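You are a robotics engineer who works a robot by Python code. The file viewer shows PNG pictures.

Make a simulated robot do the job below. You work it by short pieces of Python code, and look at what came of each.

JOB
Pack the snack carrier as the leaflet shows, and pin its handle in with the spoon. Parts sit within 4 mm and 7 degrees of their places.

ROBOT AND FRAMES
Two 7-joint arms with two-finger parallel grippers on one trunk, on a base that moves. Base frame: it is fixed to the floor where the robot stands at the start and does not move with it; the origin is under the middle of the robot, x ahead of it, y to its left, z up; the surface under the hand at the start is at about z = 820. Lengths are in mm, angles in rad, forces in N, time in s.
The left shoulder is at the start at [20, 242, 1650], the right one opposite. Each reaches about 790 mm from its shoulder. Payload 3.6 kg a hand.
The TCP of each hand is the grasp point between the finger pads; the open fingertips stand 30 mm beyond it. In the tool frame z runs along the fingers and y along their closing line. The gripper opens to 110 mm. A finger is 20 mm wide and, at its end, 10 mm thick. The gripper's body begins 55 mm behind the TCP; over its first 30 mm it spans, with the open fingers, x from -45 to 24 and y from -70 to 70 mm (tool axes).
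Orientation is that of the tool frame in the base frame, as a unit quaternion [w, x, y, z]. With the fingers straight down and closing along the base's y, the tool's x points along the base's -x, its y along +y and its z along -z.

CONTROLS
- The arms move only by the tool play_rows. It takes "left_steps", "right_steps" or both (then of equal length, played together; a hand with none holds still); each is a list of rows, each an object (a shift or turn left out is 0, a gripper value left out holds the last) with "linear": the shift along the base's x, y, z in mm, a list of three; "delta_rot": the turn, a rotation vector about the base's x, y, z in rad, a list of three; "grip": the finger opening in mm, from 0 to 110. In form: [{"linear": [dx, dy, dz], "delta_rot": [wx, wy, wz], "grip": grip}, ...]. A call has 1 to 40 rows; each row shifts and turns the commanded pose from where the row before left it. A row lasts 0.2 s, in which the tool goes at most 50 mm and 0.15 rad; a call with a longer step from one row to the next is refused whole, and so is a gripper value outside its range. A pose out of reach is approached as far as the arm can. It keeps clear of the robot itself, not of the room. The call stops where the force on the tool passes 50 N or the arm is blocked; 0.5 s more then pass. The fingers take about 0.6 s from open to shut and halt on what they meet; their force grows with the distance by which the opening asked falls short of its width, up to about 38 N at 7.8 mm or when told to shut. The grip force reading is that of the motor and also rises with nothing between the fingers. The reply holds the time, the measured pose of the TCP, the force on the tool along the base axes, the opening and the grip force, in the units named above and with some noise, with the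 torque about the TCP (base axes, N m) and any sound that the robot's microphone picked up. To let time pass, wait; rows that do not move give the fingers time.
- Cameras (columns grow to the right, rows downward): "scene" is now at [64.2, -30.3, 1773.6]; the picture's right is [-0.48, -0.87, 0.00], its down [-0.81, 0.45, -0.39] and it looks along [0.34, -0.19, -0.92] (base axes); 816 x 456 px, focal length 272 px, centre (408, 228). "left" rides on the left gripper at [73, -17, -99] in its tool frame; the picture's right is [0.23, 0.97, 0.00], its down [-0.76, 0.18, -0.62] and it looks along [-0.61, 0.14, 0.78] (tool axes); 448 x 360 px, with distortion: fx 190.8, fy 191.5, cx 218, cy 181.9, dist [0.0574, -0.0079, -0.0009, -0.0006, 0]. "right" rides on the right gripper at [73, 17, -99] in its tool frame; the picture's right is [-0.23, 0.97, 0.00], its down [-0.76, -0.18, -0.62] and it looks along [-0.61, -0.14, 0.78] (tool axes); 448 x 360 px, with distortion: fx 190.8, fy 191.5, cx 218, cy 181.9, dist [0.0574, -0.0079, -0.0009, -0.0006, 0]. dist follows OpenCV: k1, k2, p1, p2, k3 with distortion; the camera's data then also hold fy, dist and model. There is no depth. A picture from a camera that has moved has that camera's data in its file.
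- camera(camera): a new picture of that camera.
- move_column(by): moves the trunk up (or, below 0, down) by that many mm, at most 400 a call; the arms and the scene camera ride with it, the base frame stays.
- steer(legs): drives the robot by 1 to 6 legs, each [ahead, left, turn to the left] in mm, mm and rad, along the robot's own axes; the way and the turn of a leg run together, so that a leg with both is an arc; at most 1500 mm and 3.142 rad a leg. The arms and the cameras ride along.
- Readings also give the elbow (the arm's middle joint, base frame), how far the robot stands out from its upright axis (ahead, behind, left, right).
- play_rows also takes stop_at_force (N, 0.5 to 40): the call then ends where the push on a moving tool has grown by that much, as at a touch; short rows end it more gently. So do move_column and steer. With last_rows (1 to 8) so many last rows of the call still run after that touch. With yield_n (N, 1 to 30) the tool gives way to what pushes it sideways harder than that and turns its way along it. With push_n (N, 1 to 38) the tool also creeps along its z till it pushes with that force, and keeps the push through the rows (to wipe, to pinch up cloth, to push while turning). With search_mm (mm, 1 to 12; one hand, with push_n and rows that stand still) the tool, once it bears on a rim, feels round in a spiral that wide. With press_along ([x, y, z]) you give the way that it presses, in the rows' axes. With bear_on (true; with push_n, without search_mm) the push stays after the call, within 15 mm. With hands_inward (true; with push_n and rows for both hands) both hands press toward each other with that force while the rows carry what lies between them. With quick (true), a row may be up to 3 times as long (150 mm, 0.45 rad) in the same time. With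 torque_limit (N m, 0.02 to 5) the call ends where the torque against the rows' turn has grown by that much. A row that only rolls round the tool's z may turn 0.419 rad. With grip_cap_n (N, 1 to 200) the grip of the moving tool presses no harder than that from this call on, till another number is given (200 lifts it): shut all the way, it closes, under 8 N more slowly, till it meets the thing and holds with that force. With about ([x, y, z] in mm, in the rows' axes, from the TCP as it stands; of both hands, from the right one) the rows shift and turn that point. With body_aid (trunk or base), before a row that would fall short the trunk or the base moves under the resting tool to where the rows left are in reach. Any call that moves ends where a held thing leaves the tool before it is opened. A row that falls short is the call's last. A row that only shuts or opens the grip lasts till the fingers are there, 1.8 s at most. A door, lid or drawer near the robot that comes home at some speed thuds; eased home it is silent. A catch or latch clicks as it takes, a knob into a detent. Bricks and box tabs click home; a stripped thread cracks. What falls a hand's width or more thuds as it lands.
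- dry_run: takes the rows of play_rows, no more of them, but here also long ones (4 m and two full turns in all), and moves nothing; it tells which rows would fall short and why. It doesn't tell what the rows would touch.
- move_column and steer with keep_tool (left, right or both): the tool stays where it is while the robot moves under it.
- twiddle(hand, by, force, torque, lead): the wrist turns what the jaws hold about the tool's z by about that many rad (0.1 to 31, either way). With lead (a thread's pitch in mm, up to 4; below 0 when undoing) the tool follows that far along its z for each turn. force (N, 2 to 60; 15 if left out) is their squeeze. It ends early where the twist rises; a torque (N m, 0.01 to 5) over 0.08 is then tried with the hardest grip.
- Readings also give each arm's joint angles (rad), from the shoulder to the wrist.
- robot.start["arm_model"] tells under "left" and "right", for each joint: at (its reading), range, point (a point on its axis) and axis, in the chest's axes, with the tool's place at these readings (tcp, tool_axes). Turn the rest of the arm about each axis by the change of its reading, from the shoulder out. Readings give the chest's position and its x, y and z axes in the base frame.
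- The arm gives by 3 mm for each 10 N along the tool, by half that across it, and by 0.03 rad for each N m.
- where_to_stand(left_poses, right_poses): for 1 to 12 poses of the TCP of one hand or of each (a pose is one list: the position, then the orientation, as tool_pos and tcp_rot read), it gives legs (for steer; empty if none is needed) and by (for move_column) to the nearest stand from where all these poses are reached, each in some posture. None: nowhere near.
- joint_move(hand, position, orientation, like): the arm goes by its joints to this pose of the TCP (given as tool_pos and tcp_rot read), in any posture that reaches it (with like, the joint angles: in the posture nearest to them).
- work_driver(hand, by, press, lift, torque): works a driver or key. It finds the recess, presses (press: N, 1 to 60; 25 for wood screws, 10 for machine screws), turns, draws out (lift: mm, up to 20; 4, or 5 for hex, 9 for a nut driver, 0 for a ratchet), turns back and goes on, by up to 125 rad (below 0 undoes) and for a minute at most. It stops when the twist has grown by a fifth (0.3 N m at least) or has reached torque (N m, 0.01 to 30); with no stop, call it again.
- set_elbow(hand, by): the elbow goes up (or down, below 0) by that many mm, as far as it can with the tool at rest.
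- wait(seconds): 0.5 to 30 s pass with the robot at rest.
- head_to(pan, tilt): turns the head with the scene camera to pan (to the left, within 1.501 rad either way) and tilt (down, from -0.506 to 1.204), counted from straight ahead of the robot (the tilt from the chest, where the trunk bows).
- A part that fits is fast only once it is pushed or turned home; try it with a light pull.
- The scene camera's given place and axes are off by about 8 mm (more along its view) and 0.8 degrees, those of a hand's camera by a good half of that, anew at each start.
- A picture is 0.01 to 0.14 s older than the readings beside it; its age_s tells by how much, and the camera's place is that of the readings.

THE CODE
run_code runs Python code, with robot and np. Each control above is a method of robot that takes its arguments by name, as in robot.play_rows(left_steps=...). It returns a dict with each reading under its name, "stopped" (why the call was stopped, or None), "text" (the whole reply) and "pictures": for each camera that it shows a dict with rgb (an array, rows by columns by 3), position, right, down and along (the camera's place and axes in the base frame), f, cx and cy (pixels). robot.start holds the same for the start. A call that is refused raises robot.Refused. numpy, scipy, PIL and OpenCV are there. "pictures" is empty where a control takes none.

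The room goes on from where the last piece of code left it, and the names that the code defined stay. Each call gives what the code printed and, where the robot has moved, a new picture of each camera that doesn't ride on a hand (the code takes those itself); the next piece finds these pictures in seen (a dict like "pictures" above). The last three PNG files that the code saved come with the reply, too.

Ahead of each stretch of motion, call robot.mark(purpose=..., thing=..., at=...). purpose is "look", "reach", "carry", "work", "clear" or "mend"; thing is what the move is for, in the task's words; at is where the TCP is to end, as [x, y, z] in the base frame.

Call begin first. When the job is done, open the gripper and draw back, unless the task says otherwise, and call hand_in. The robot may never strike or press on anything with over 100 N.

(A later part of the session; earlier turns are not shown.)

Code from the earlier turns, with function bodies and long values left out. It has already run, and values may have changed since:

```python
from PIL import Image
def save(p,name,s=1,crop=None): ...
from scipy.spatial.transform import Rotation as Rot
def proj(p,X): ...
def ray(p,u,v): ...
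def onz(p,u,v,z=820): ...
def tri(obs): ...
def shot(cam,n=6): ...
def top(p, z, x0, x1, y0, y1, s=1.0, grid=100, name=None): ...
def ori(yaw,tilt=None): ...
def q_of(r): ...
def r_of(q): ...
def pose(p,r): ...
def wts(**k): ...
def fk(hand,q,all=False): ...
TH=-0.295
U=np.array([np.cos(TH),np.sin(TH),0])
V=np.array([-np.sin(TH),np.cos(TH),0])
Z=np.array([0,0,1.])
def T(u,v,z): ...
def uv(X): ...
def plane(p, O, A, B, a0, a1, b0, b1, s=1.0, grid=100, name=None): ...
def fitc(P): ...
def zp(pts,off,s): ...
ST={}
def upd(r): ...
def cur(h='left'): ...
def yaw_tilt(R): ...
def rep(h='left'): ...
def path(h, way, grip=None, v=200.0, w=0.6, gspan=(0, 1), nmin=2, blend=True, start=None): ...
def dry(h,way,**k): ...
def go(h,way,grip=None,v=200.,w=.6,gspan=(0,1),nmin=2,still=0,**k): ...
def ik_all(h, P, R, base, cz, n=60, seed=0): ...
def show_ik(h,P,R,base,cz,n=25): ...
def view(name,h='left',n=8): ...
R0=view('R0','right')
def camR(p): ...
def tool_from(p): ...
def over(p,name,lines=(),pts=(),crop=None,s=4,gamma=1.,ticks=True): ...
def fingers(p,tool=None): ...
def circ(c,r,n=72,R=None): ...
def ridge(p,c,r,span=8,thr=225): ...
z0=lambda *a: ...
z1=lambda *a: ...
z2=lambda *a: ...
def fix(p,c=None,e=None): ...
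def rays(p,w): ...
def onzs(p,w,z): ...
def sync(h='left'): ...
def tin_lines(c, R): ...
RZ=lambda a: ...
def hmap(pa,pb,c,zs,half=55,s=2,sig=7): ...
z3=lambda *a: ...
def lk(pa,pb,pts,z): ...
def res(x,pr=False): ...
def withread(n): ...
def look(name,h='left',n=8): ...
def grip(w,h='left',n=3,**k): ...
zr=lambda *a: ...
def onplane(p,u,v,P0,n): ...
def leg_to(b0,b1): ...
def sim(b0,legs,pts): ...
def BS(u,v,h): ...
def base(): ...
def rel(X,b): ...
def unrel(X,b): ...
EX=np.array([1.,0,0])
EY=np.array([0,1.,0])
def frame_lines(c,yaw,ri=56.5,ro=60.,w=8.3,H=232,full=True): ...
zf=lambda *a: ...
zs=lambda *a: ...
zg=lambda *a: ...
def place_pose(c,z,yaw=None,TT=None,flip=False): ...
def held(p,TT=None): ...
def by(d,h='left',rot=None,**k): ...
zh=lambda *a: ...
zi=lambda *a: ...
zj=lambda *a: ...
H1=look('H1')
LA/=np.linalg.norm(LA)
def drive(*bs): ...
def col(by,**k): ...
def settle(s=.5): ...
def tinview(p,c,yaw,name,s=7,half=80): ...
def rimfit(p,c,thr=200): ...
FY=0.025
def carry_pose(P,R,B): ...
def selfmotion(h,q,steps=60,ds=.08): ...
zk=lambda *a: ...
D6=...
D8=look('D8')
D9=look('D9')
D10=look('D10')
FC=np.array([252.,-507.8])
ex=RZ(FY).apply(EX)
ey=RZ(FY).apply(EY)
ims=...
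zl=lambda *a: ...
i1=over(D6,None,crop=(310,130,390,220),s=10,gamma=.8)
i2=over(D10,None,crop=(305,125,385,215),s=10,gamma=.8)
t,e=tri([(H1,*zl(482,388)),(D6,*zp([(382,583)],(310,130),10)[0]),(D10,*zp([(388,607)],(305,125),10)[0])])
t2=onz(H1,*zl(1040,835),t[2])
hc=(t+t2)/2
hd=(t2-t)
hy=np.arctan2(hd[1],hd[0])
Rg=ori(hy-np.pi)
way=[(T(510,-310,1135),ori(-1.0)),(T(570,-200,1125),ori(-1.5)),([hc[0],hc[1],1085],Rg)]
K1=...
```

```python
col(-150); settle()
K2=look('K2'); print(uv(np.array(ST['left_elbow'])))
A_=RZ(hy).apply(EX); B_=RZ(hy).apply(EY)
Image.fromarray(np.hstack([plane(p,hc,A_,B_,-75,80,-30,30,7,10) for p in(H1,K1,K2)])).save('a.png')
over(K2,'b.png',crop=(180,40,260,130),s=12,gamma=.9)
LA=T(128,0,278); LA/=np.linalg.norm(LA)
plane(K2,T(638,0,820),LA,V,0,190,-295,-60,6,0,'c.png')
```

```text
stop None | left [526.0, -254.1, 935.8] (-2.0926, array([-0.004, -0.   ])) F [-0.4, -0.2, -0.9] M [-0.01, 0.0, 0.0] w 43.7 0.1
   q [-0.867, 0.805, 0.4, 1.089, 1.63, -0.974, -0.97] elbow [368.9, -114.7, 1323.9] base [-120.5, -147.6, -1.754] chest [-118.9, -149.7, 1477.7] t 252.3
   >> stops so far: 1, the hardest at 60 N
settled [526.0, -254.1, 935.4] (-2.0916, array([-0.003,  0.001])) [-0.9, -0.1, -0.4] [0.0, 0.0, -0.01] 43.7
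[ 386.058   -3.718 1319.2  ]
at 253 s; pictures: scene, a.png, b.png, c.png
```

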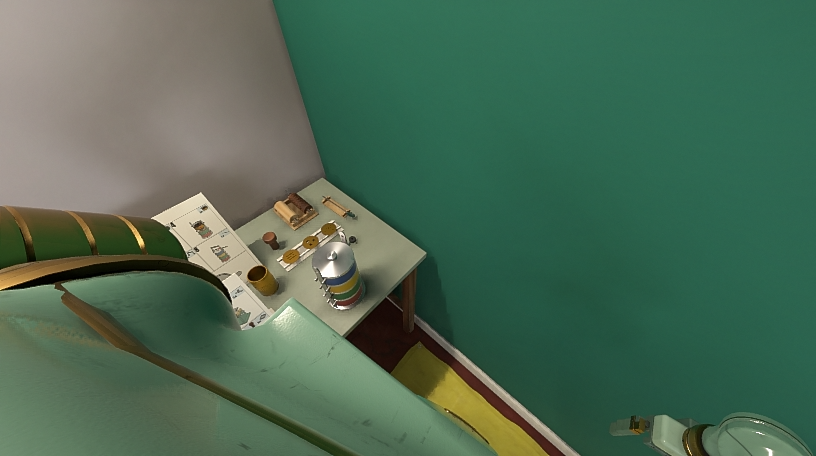

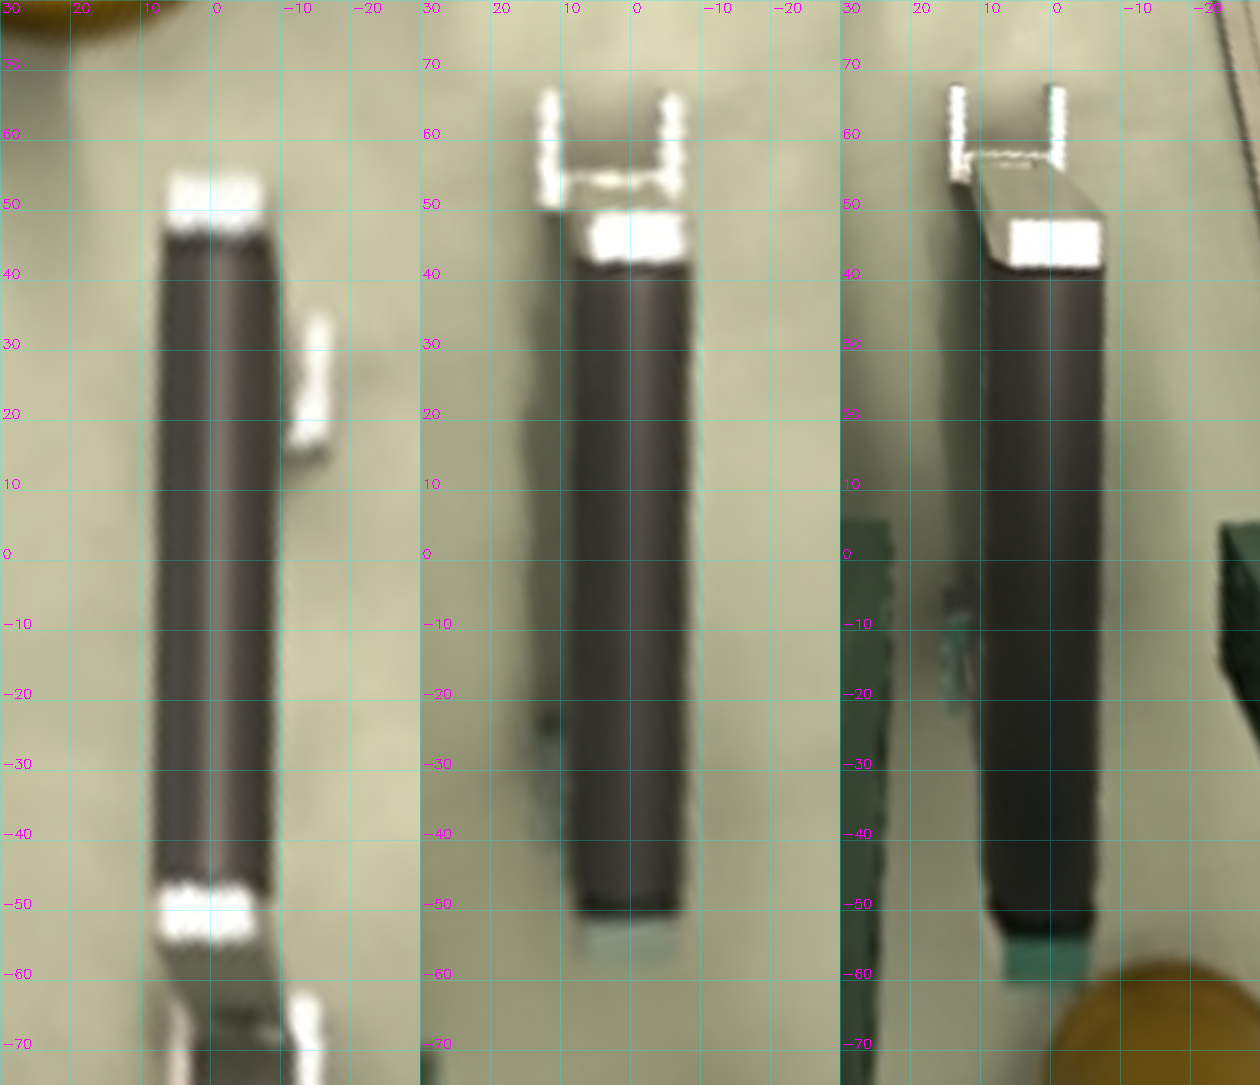

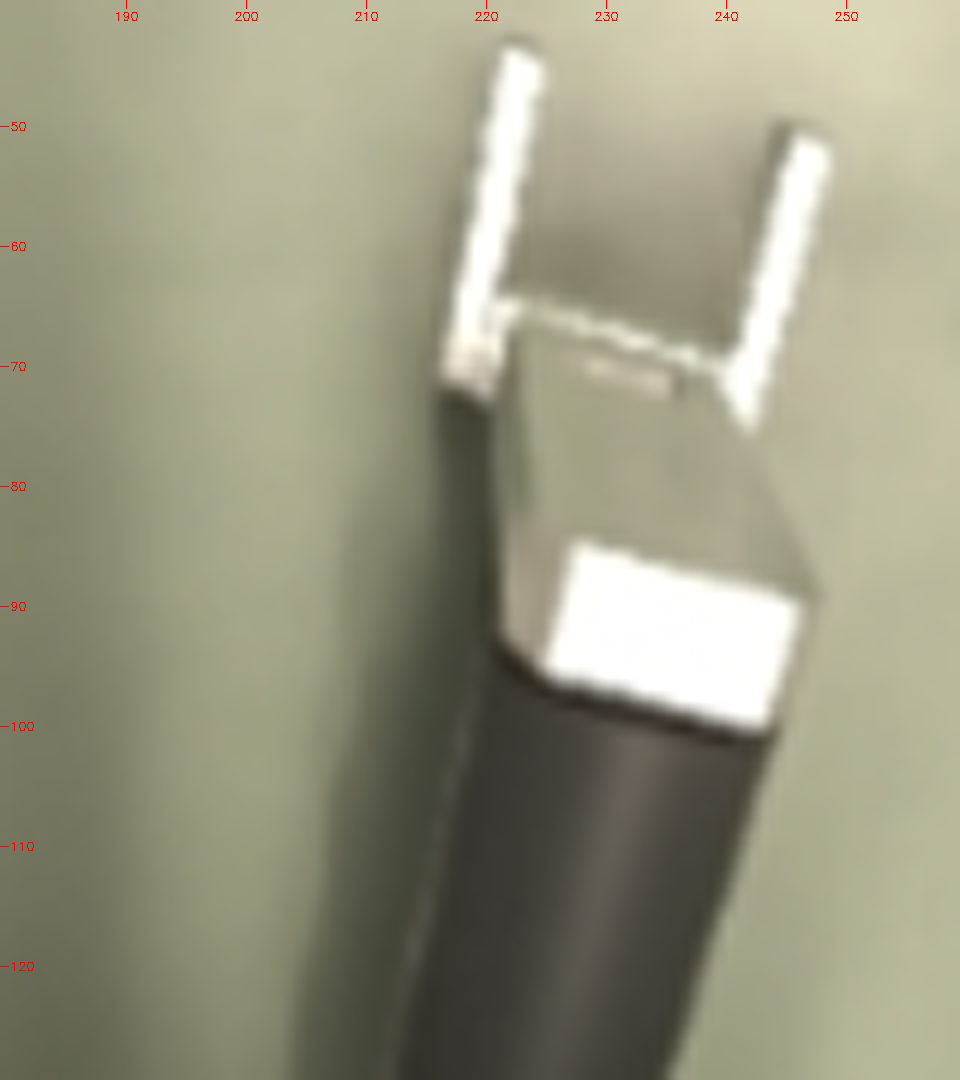

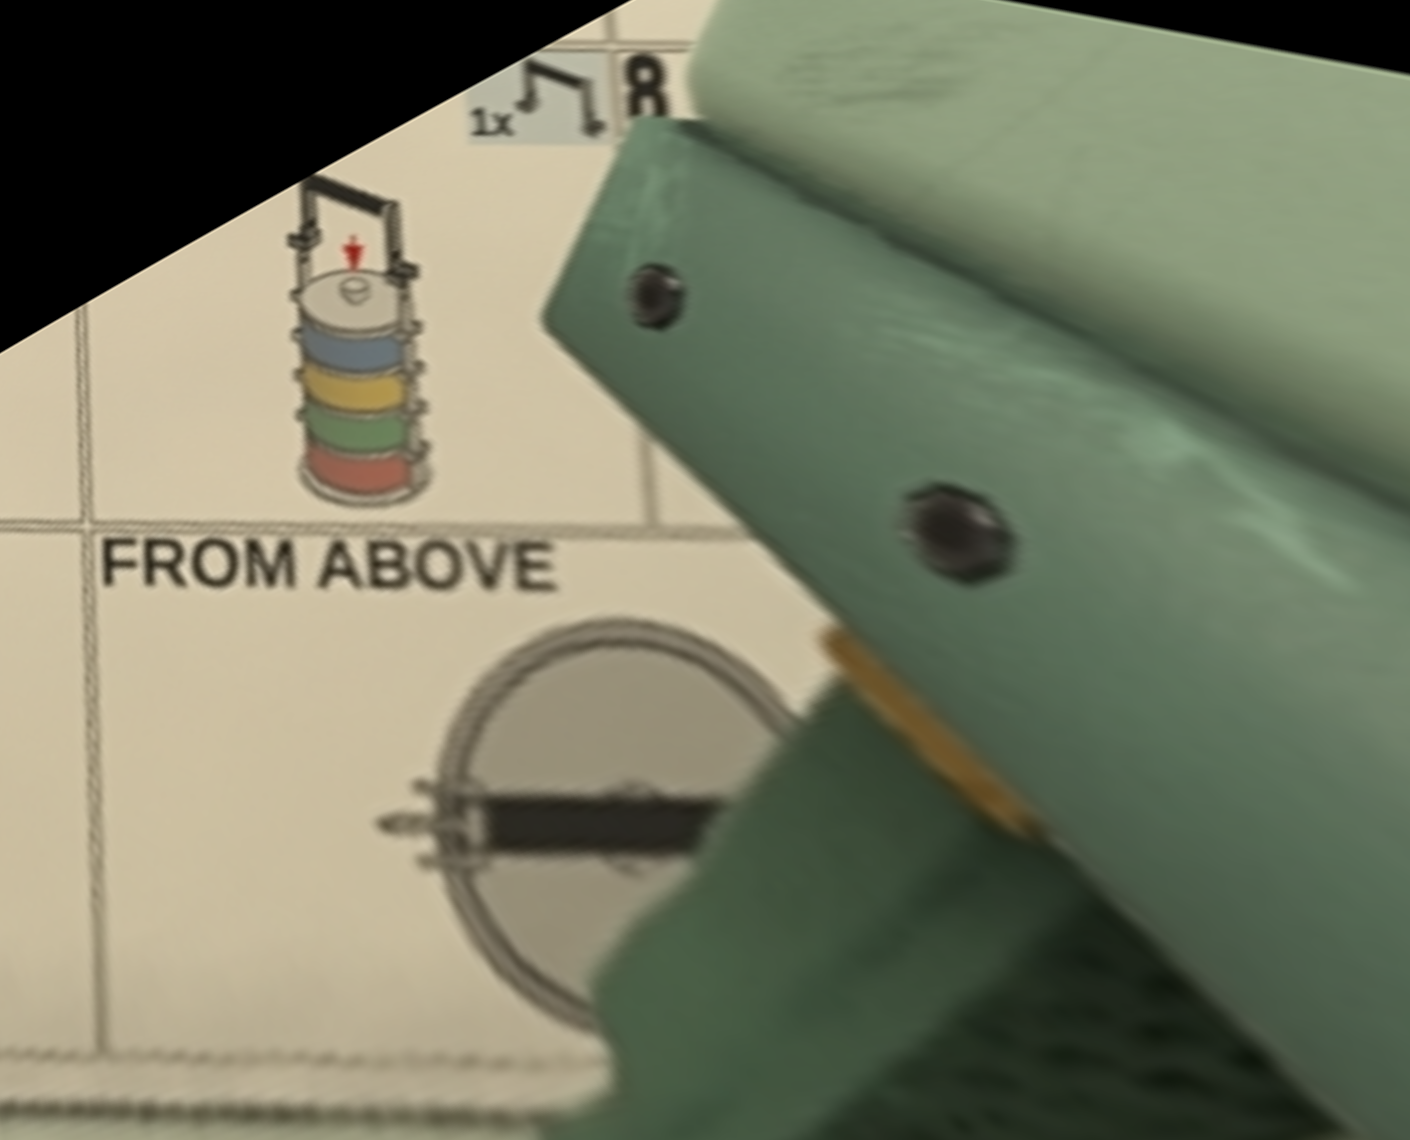

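```python
hc=hc-2.2*A_+.7*B_; hc[2]=903.6; hy=hy-.012; A_=RZ(hy).apply(EX); B_=RZ(hy).apply(EY)
G=np.r_[hc[:2],911]; Rg=RZ(hy-np.pi-yaw_tilt(cur()[1])[0])*cur()[1]
if 'every row' in dry('left',[(G,Rg)]):
    go('left',[(G,Rg)],v=24,grip=30,stop_at_force=4,still=2); print(G)
K3=look('K3'); print(uv(np.array(ST['left_elbow'])))
a,b=K3['tool']; print('handle in tool',b.inv().apply(hc-a))
Image.fromarray(np.hstack([plane(K3,np.r_[hc[:2],z],A_,B_,-75,80,-30,30,7,10) for z in(903.6,829)])).save('a.png')
```

```text
3 every row is in reach
stop None | left [524.3, -256.4, 911.5] (-2.1016, array([-0.004, -0.   ])) F [-0.2, 0.5, 0.0] M [-0.02, 0.0, 0.02] w 29.6 0.1
   q [-0.738, 0.78, 0.342, 0.96, 1.613, -0.962, -1.056] elbow [360.1, -129.1, 1300.9] base [-120.5, -147.6, -1.754] chest [-118.9, -149.6, 1477.6] t 254.7
   >> left joints allow a turn about the tool's z of: [1.92, -4.014]
   >> stops so far: 1, the hardest at 60 N
[ 524.586 -255.795  911.   ]
[ 382.079  -18.828 1300.9  ]
handle in tool [ 0.686 -0.03   7.898]
at 255 s; pictures: scene, a.png
```

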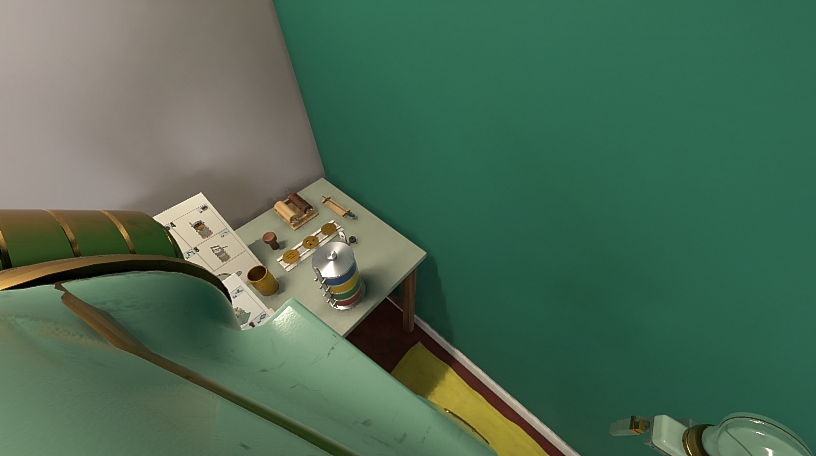

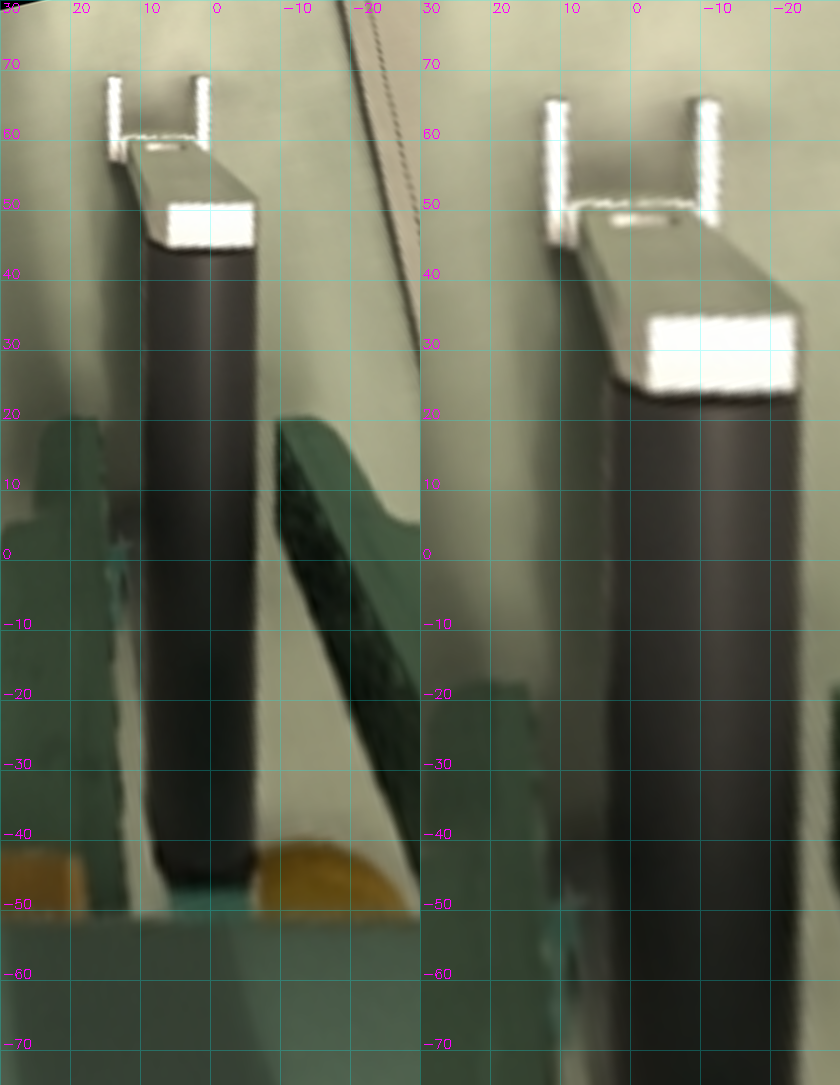

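```python
grip(0)
K4=look('K4'); hc=hc-.85*A_; a,b=K4['tool']; HAN_T=(b.inv().apply(hc-a),b.inv()*RZ(hy)); print(HAN_T[0],HAN_T[1].as_matrix())
def han_lines(c,R):
    L=[]
    for s in(-1,1):
        L.append(c+R.apply([[s*46,-6,0],[s*52,-6,0],[s*52,6,0],[s*46,6,0],[s*46,-6,0]]))
        for sy in(-1,1): L.append(c+R.apply([[s*47,sy*9.6,-74.6],[s*66.5,sy*9.6,-74.6],[s*66.5,sy*12.1,-74.6],[s*47,sy*12.1,-74.6]]))
    return L
if 12<ST['left_width']<19:
    robot.mark(purpose='carry',thing='handle',at=[252,-508,1100])
    col(155)
    K5=look('K5')
    i=[over(p,None,han_lines(*held(p,HAN_T)),crop=(180,45,265,235),s=6) for p in(K4,K5)]; Image.fromarray(np.hstack(i)).save('a.png')
    Pp,Rp=place_pose(FC,1160,TT=HAN_T); print(Pp,yaw_tilt(Rp))
    way=[(T(578,-130,1150),None),(T(560,-310,1185),ori(-1.85)),(Pp+[0,0,15],Rp),(Pp-[0,0,8],Rp)]
    dry('left',way)
```

```text
stop None | left [524.2, -256.4, 911.5] (-2.1016, array([-0.007,  0.001])) F [0.8, 0.3, 0.8] M [0.03, -0.01, 0.0] w 16.4 37.7
   q [-0.738, 0.78, 0.342, 0.958, 1.613, -0.962, -1.056] elbow [360.4, -131.1, 1302.2] base [-120.5, -147.6, -1.754] chest [-118.9, -149.7, 1477.6] t 255.7
   >> left joints allow a turn about the tool's z of: [1.92, -4.014]
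   >> stops so far: 1, the hardest at 60 N
[-0.107  0.078  7.9  ] [[ 1.    -0.001 -0.003]
 [-0.001 -1.    -0.006]
 [-0.003  0.006 -1.   ]]
stop None | left [524.6, -256.6, 1066.0] (-2.1016, array([0.004, 0.002])) F [0.4, -0.5, -1.0] M [0.01, 0.01, 0.0] w 16.4 37.5
   q [-0.747, 0.768, 0.368, 0.983, 1.569, -0.981, -1.025] elbow [359.6, -124.5, 1449.2] base [-120.5, -147.6, -1.754] chest [-117.4, -145.9, 1631.9] t 258.3
   >> stops so far: 1, the hardest at 60 N
[ 251.97  -507.668 1167.9  ] (-1.5463, array([-0.006, -0.003]))
15 every row is in reach
at 258 s; pictures: scene, a.png
```

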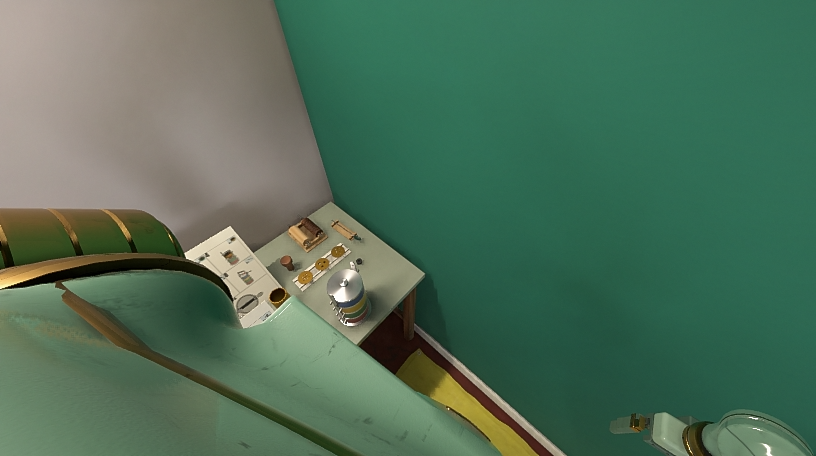

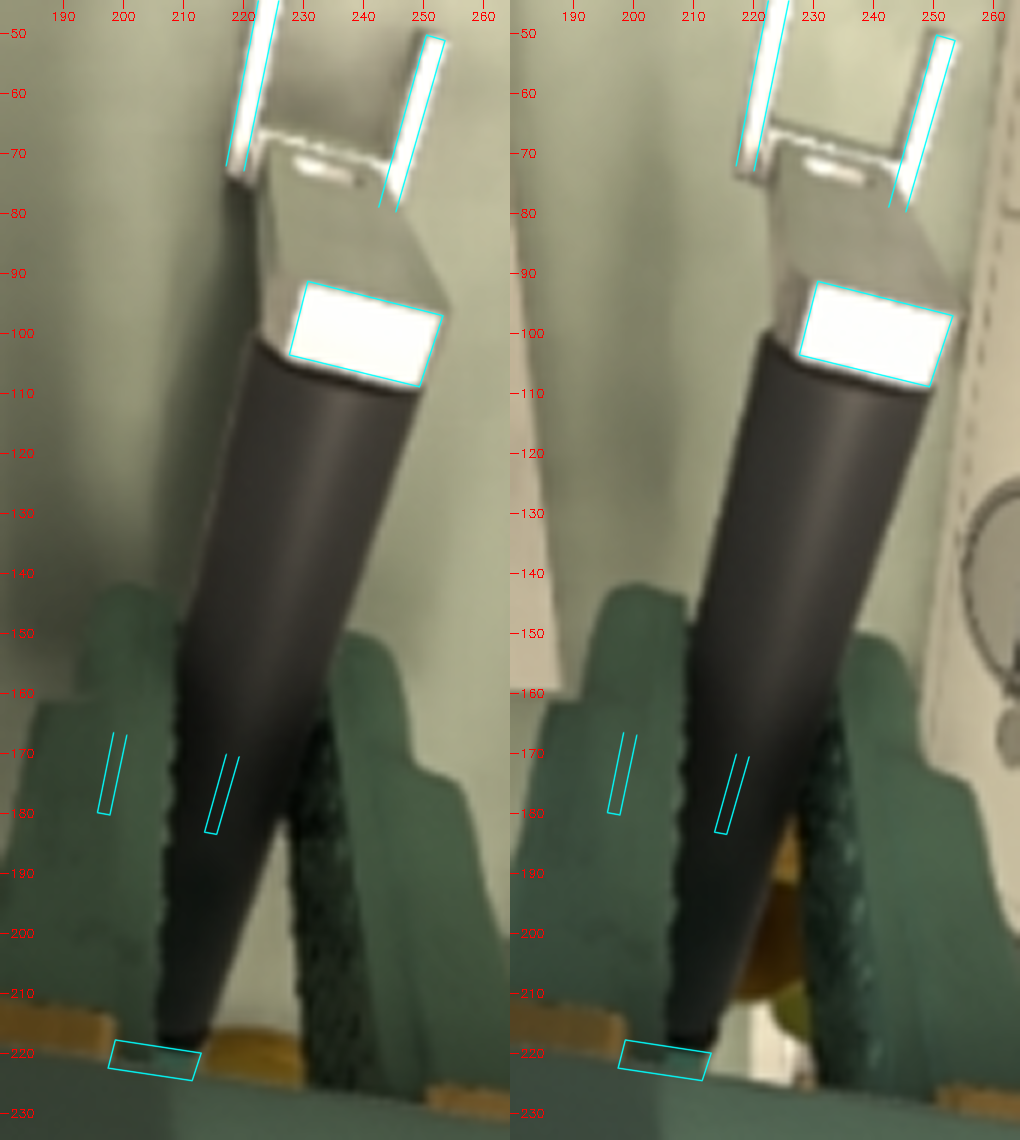

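```python
go('left',way,still=3)
K6=look('K6'); c_,R_=held(K6,HAN_T); print(c_,R_.as_euler('zyx')-[np.pi/2,0,0],'foot',c_+R_.apply([0,0,-80]))
over(K6,'a.png',han_lines(c_,R_)+frame_lines(FC,FY,57,60,w=8,H=235,full=False)+[circ(np.r_[FC,1008.5],55)],crop=(160,35,280,180),s=8)
over(K6,'b.png',crop=(205,35,270,90),s=16)
```

```text
stop None | left [252.2, -506.7, 1161.2] (-1.5481, array([-0.01, -0.01])) F [-0.2, 0.6, -1.1] M [0.01, 0.0, 0.01] w 16.4 38.2
   q [-0.194, 0.852, -0.141, 1.745, 1.297, -1.648, 0.925] elbow [346.6, -236.7, 1419.9] base [-120.5, -147.6, -1.754] chest [-117.8, -146.2, 1631.9] t 262.0
   >> left joints allow a turn about the tool's z of: [4.014, -2.793]
   >> stops so far: 1, the hardest at 60 N
[ 252.203 -506.885 1153.301] [ 0.023  0.003 -0.007] foot [ 251.93  -507.416 1073.303]
at 262 s; pictures: scene, a.png, b.png
```

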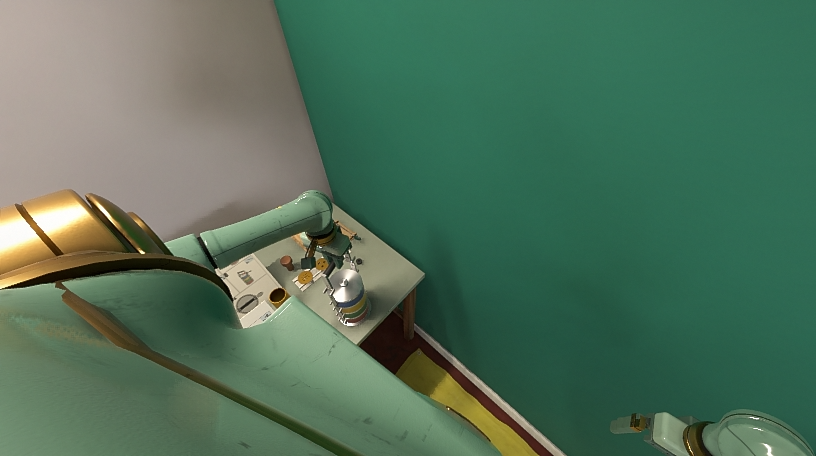

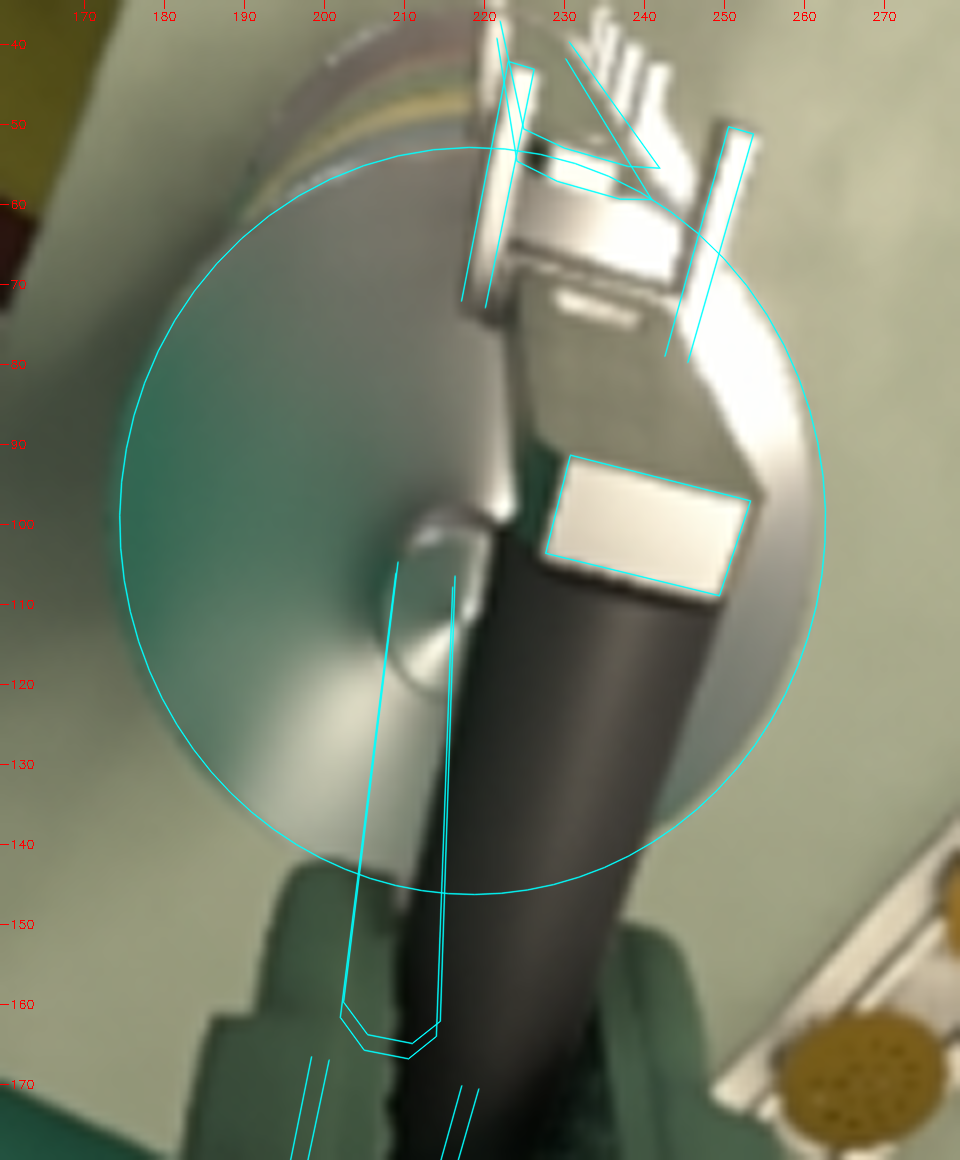

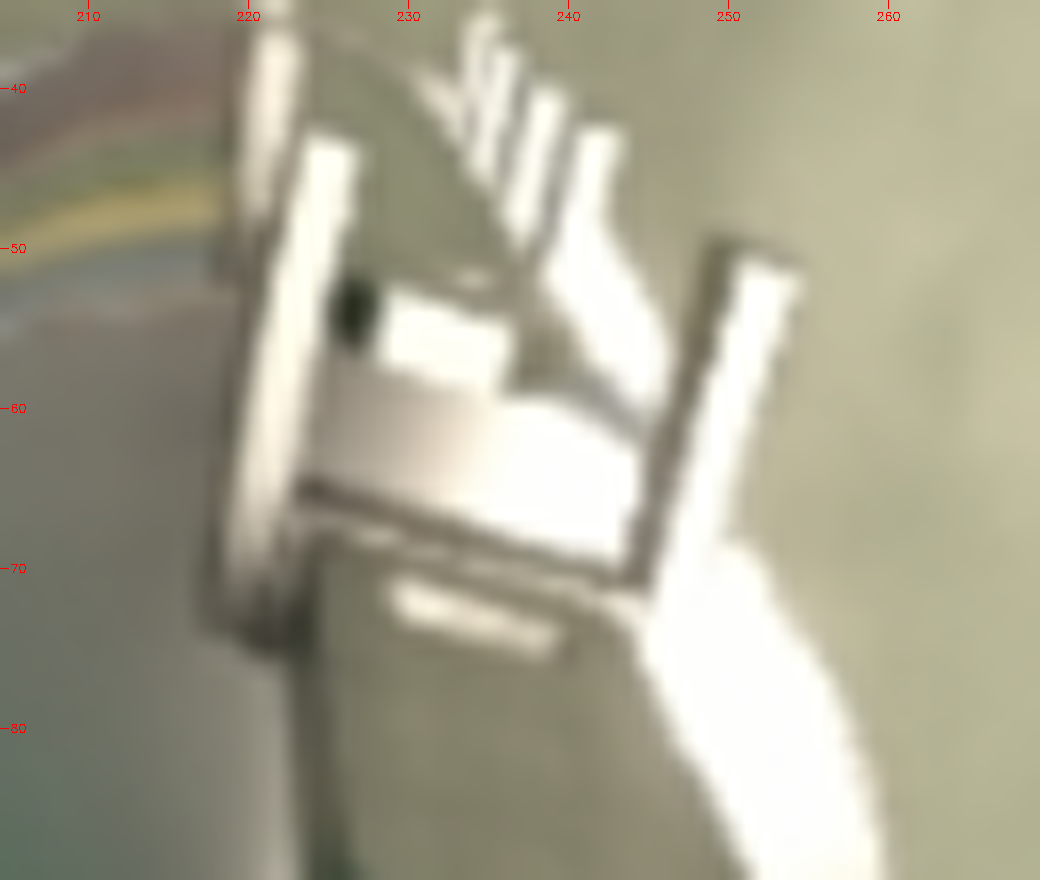

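```python
p,R0_=cur(); Rn=Rot.from_rotvec([.005,-.003,0])*R0_
go('left',[(p+[-1.1,-.7,-8],Rn),([p[0]-1.1,p[1]-.7,1106],None)],v=22,stop_at_force=3.5,still=1)
K7=look('K7'); c_,R_=held(K7,HAN_T); ft=c_+R_.apply([0,0,-80]); print(c_,R_.as_euler('zyx')-[np.pi/2,0,0],'foot',ft)
over(K7,'a.png',han_lines(c_,R_)+frame_lines(ft[:2],FY,57,60,w=8,H=235,full=False)+[circ(np.r_[ft[:2],1008.5],55)],crop=(150,30,290,180),s=8)
over(K7,'b.png',crop=(205,35,270,110),s=14)
S8=view('S8','scene'); over(S8,'c.png',crop=(305,235,385,330),s=12)
```

```text
stop None | left [249.6, -507.5, 1104.8] (-1.5482, array([-0.003, -0.009])) F [0.2, 0.4, -0.8] M [-0.03, -0.03, -0.02] w 16.4 38.1
   q [-0.133, 0.749, -0.213, 1.553, 1.161, -1.517, 0.796] elbow [319.2, -244.7, 1395.8] base [-120.5, -147.6, -1.754] chest [-117.6, -146.1, 1631.9] t 265.5
   >> left joints allow a turn about the tool's z of: [3.84, -2.967]
   >> stops so far: 1, the hardest at 60 N
[ 249.659 -507.673 1096.901] [ 0.023 -0.004 -0.005] foot [ 249.951 -508.085 1016.903]
at 266 s; pictures: scene, a.png, b.png, c.png
```

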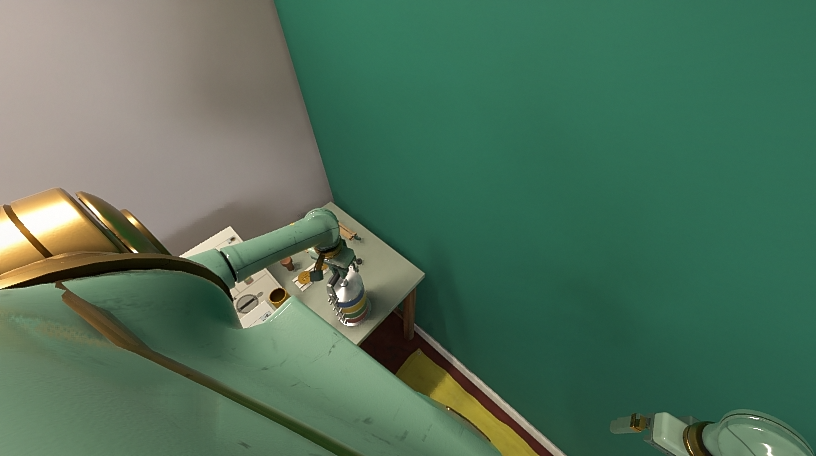

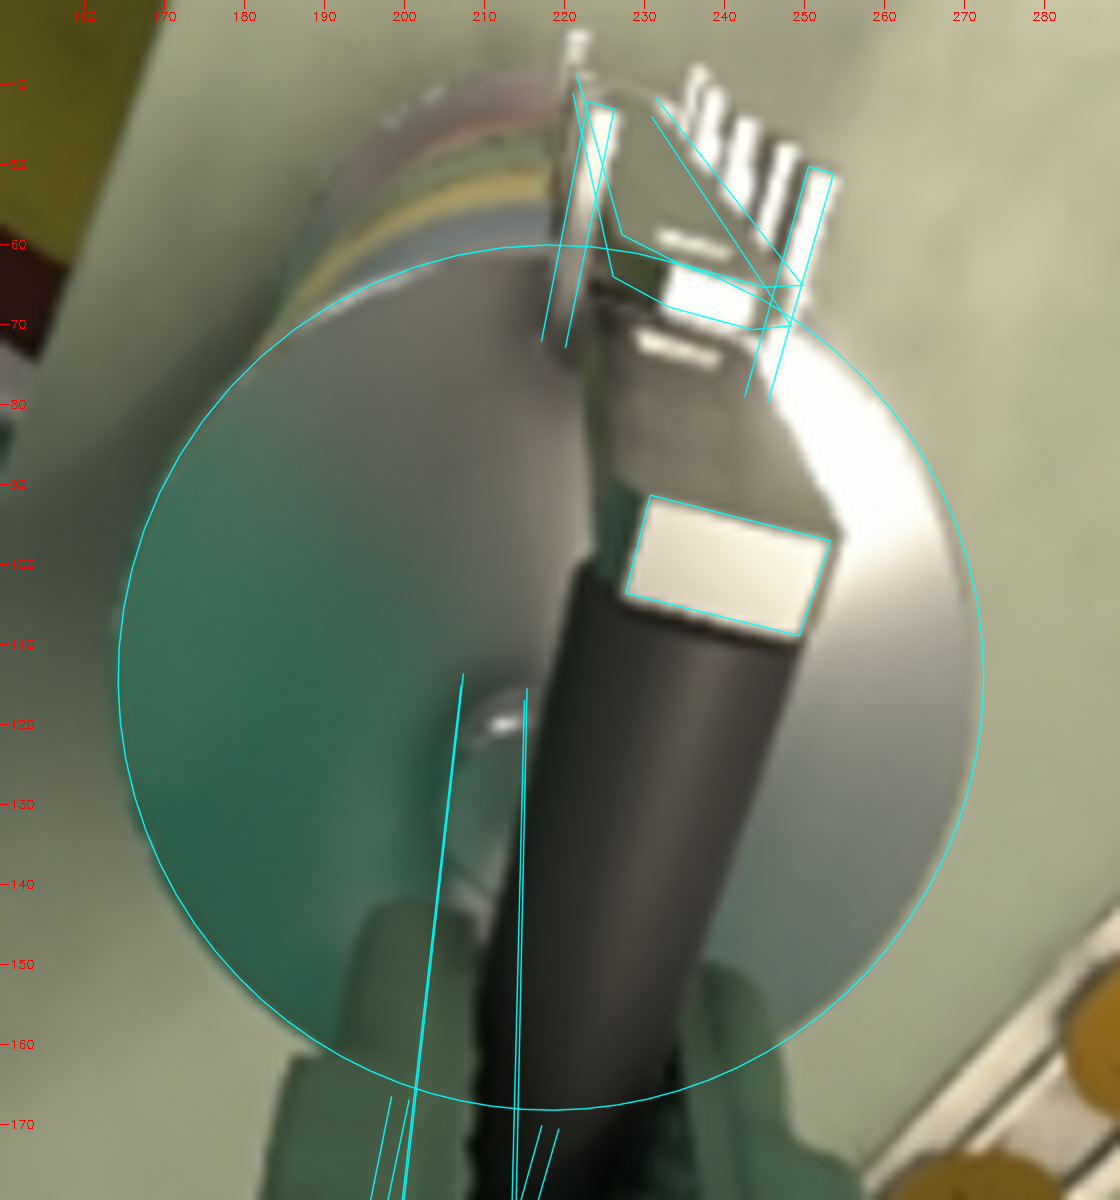

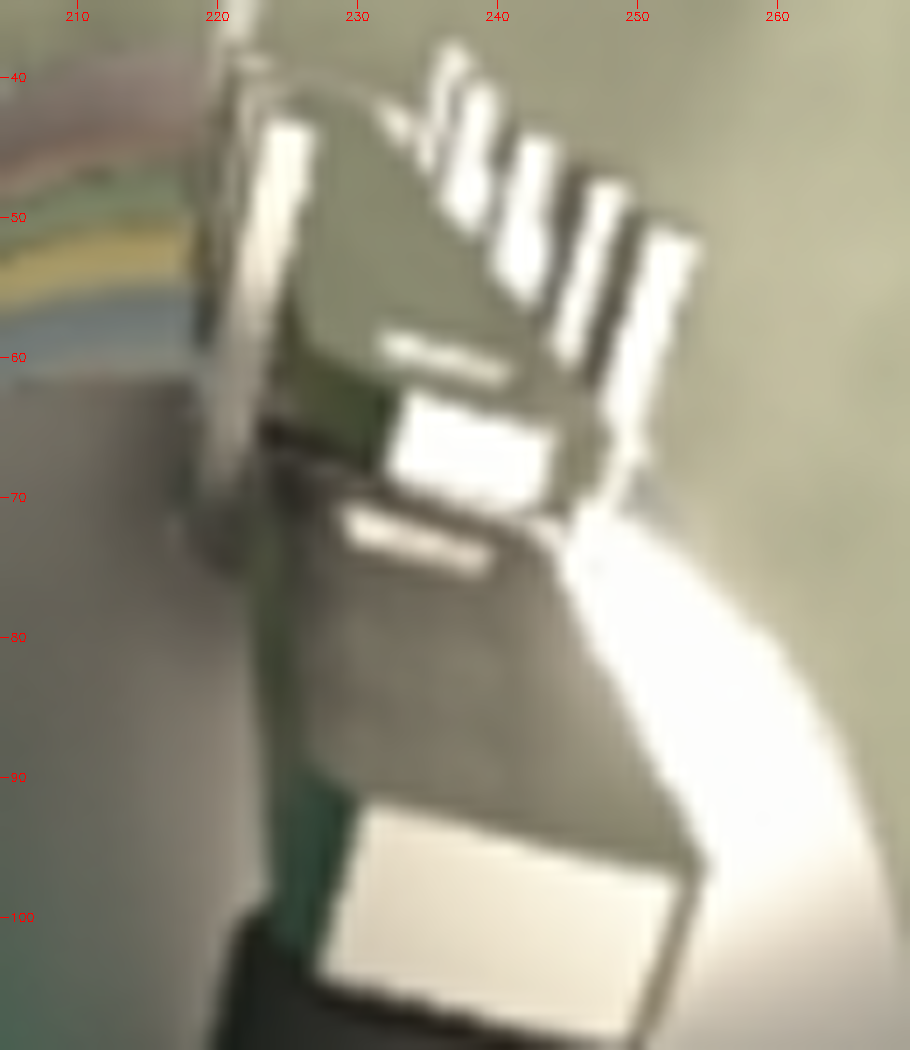

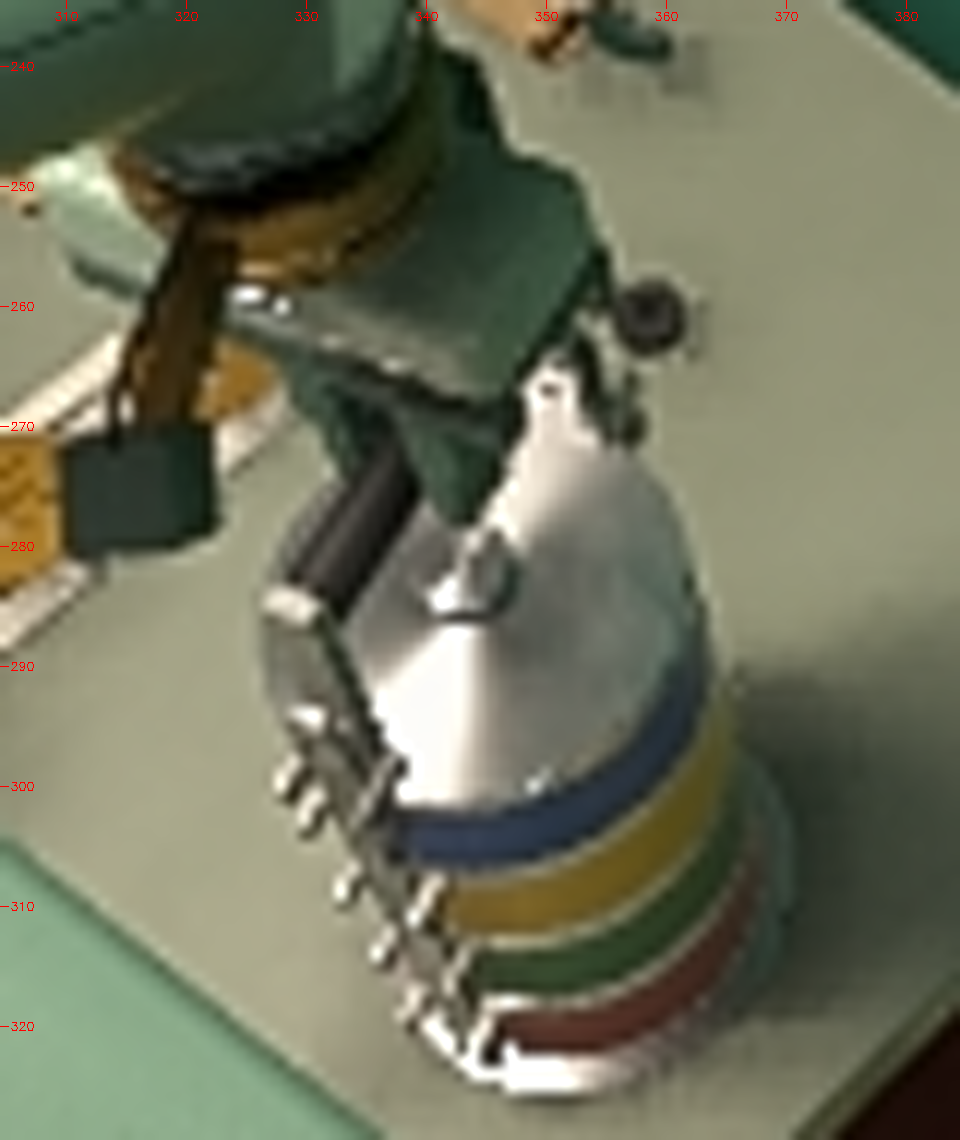

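```python
by([-.3,-.4,-11],v=8,stop_at_force=3.2,still=2)
K8=look('K8'); c_,R_=held(K8,HAN_T); ft=c_+R_.apply([0,0,-83.6]); print(c_,R_.as_euler('zyx')-[np.pi/2,0,0],'foot',ft)
over(K8,'a.png',han_lines(c_,R_)+frame_lines(ft[:2],FY,57,60,w=8,H=235,full=False)+[circ(np.r_[ft[:2],1008.5],55)],crop=(150,30,290,180),s=8)
```

```text
stop stopped in row 4 (left hand): the force on the tool changed by as much as was asked; the commanded pose now lies on the row's line, as far along as the tool got | left [250.5, -508.0, 1103.1] (-1.5482, array([-0.003, -0.003])) F [0.2, -0.4, 0.1] M [0.01, 0.01, -0.01] w 16.4 37.4
   q [-0.126, 0.747, -0.216, 1.545, 1.164, -1.517, 0.791] elbow [319.0, -244.7, 1397.6] base [-120.5, -147.6, -1.754] chest [-117.7, -146.1, 1631.9] t 266.8
   >> left joints allow a turn about the tool's z of: [3.84, -2.967]
   >> stops so far: 1, the hardest at 60 N
   >> stopped in row 4 (left hand): the force on the tool changed by as much as was asked; the commanded pose now lies on the row's line, as far along as the tool got
[ 250.559 -508.128 1095.2  ] [ 0.023 -0.004  0.001] foot [ 250.858 -508.086 1011.601]
at 267 s; pictures: scene, a.png
```

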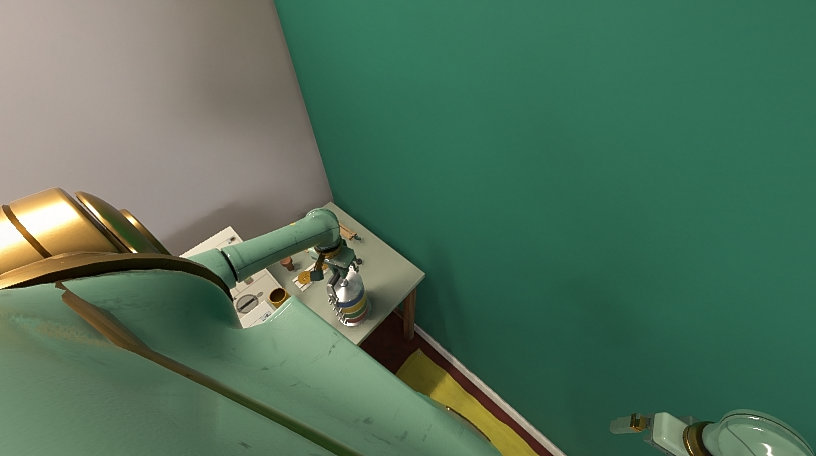

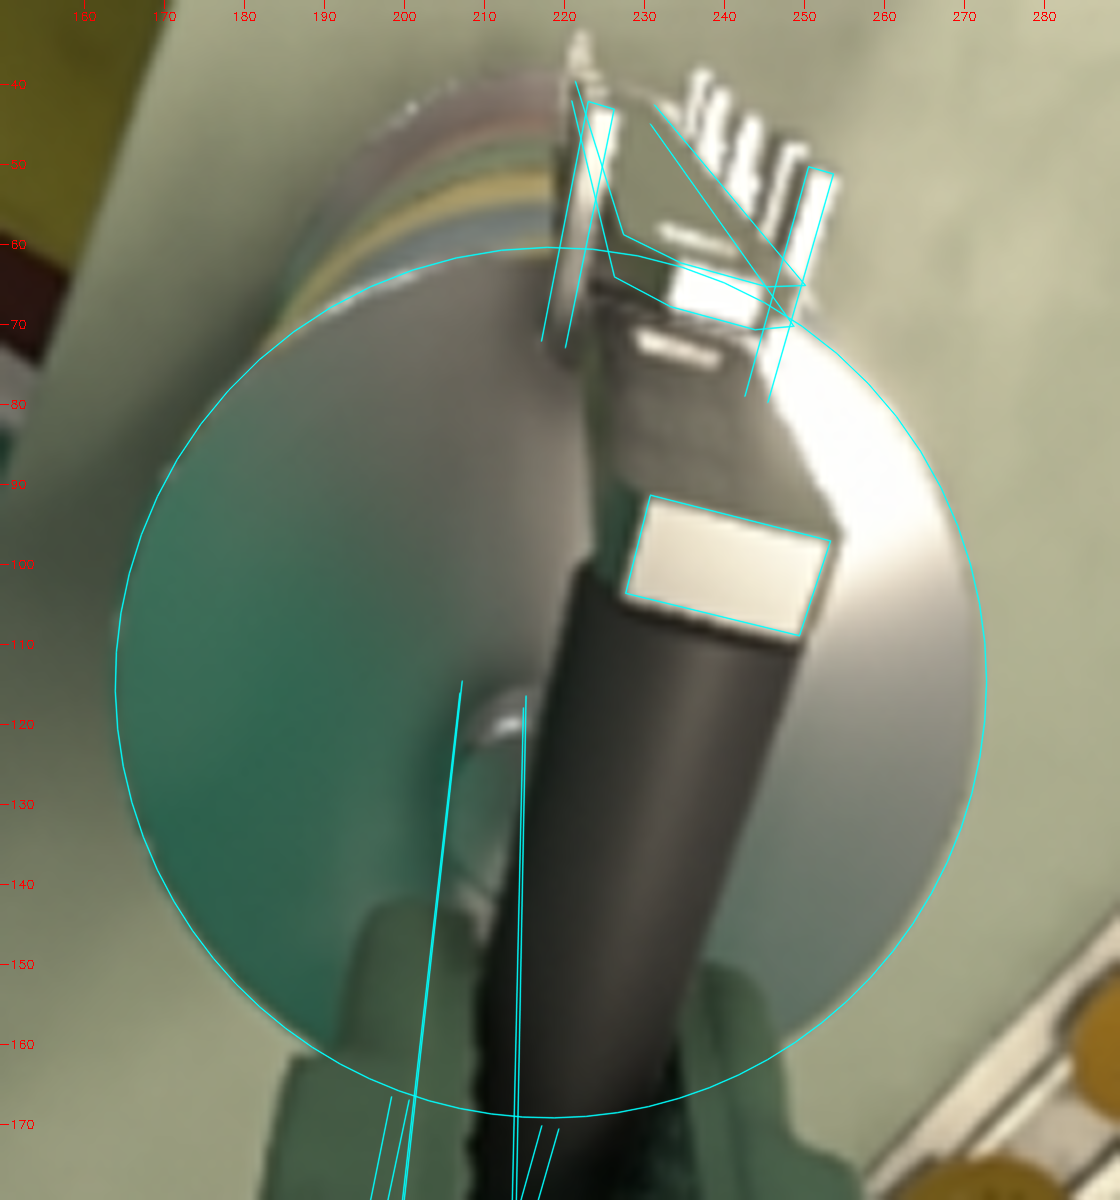

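```python
r=upd(robot.play_rows(left_steps=[{'linear':[0,0,-0.7]},{'linear':[0,0,-0.7]}]+[{'linear':[0,0,0]}]*4)); rep()
K9=look('K9'); c_,R_=held(K9,HAN_T); ft=c_+R_.apply([0,0,-83.6]); print(c_,R_.as_euler('zyx')-[np.pi/2,0,0],'foot',ft)
over(K9,'a.png',han_lines(c_,R_)+frame_lines(ft[:2],FY,57,60,w=8,H=235,full=False)+[circ(np.r_[ft[:2],1008.5],55)],crop=(150,30,290,180),s=8)
plane(R0,[0,0,845],U,V,560,840,-680,-520,5,20,'b.png')
S9=view('S9','scene')
Image.fromarray(np.hstack([plane(p,[0,0,845],U,V,560,840,-660,-540,4,20) for p in (R0,D10,D9,H1)])).save('b.png')
```

```text
stop None | left [250.3, -508.1, 1103.1] (-1.5482, array([-0.003, -0.003])) F [0.6, 1.0, 2.8] M [0.07, -0.02, 0.01] w 16.4 37.9
   q [-0.124, 0.745, -0.216, 1.543, 1.164, -1.518, 0.791] elbow [321.1, -244.5, 1395.3] base [-120.5, -147.6, -1.754] chest [-117.9, -145.7, 1631.9] t 268.1
   >> left joints allow a turn about the tool's z of: [3.84, -2.967]
   >> stops so far: 1, the hardest at 60 N
[ 250.359 -508.228 1095.2  ] [ 0.023 -0.004  0.001] foot [ 250.658 -508.186 1011.601]
at 268 s; pictures: scene, a.png, b.png
```

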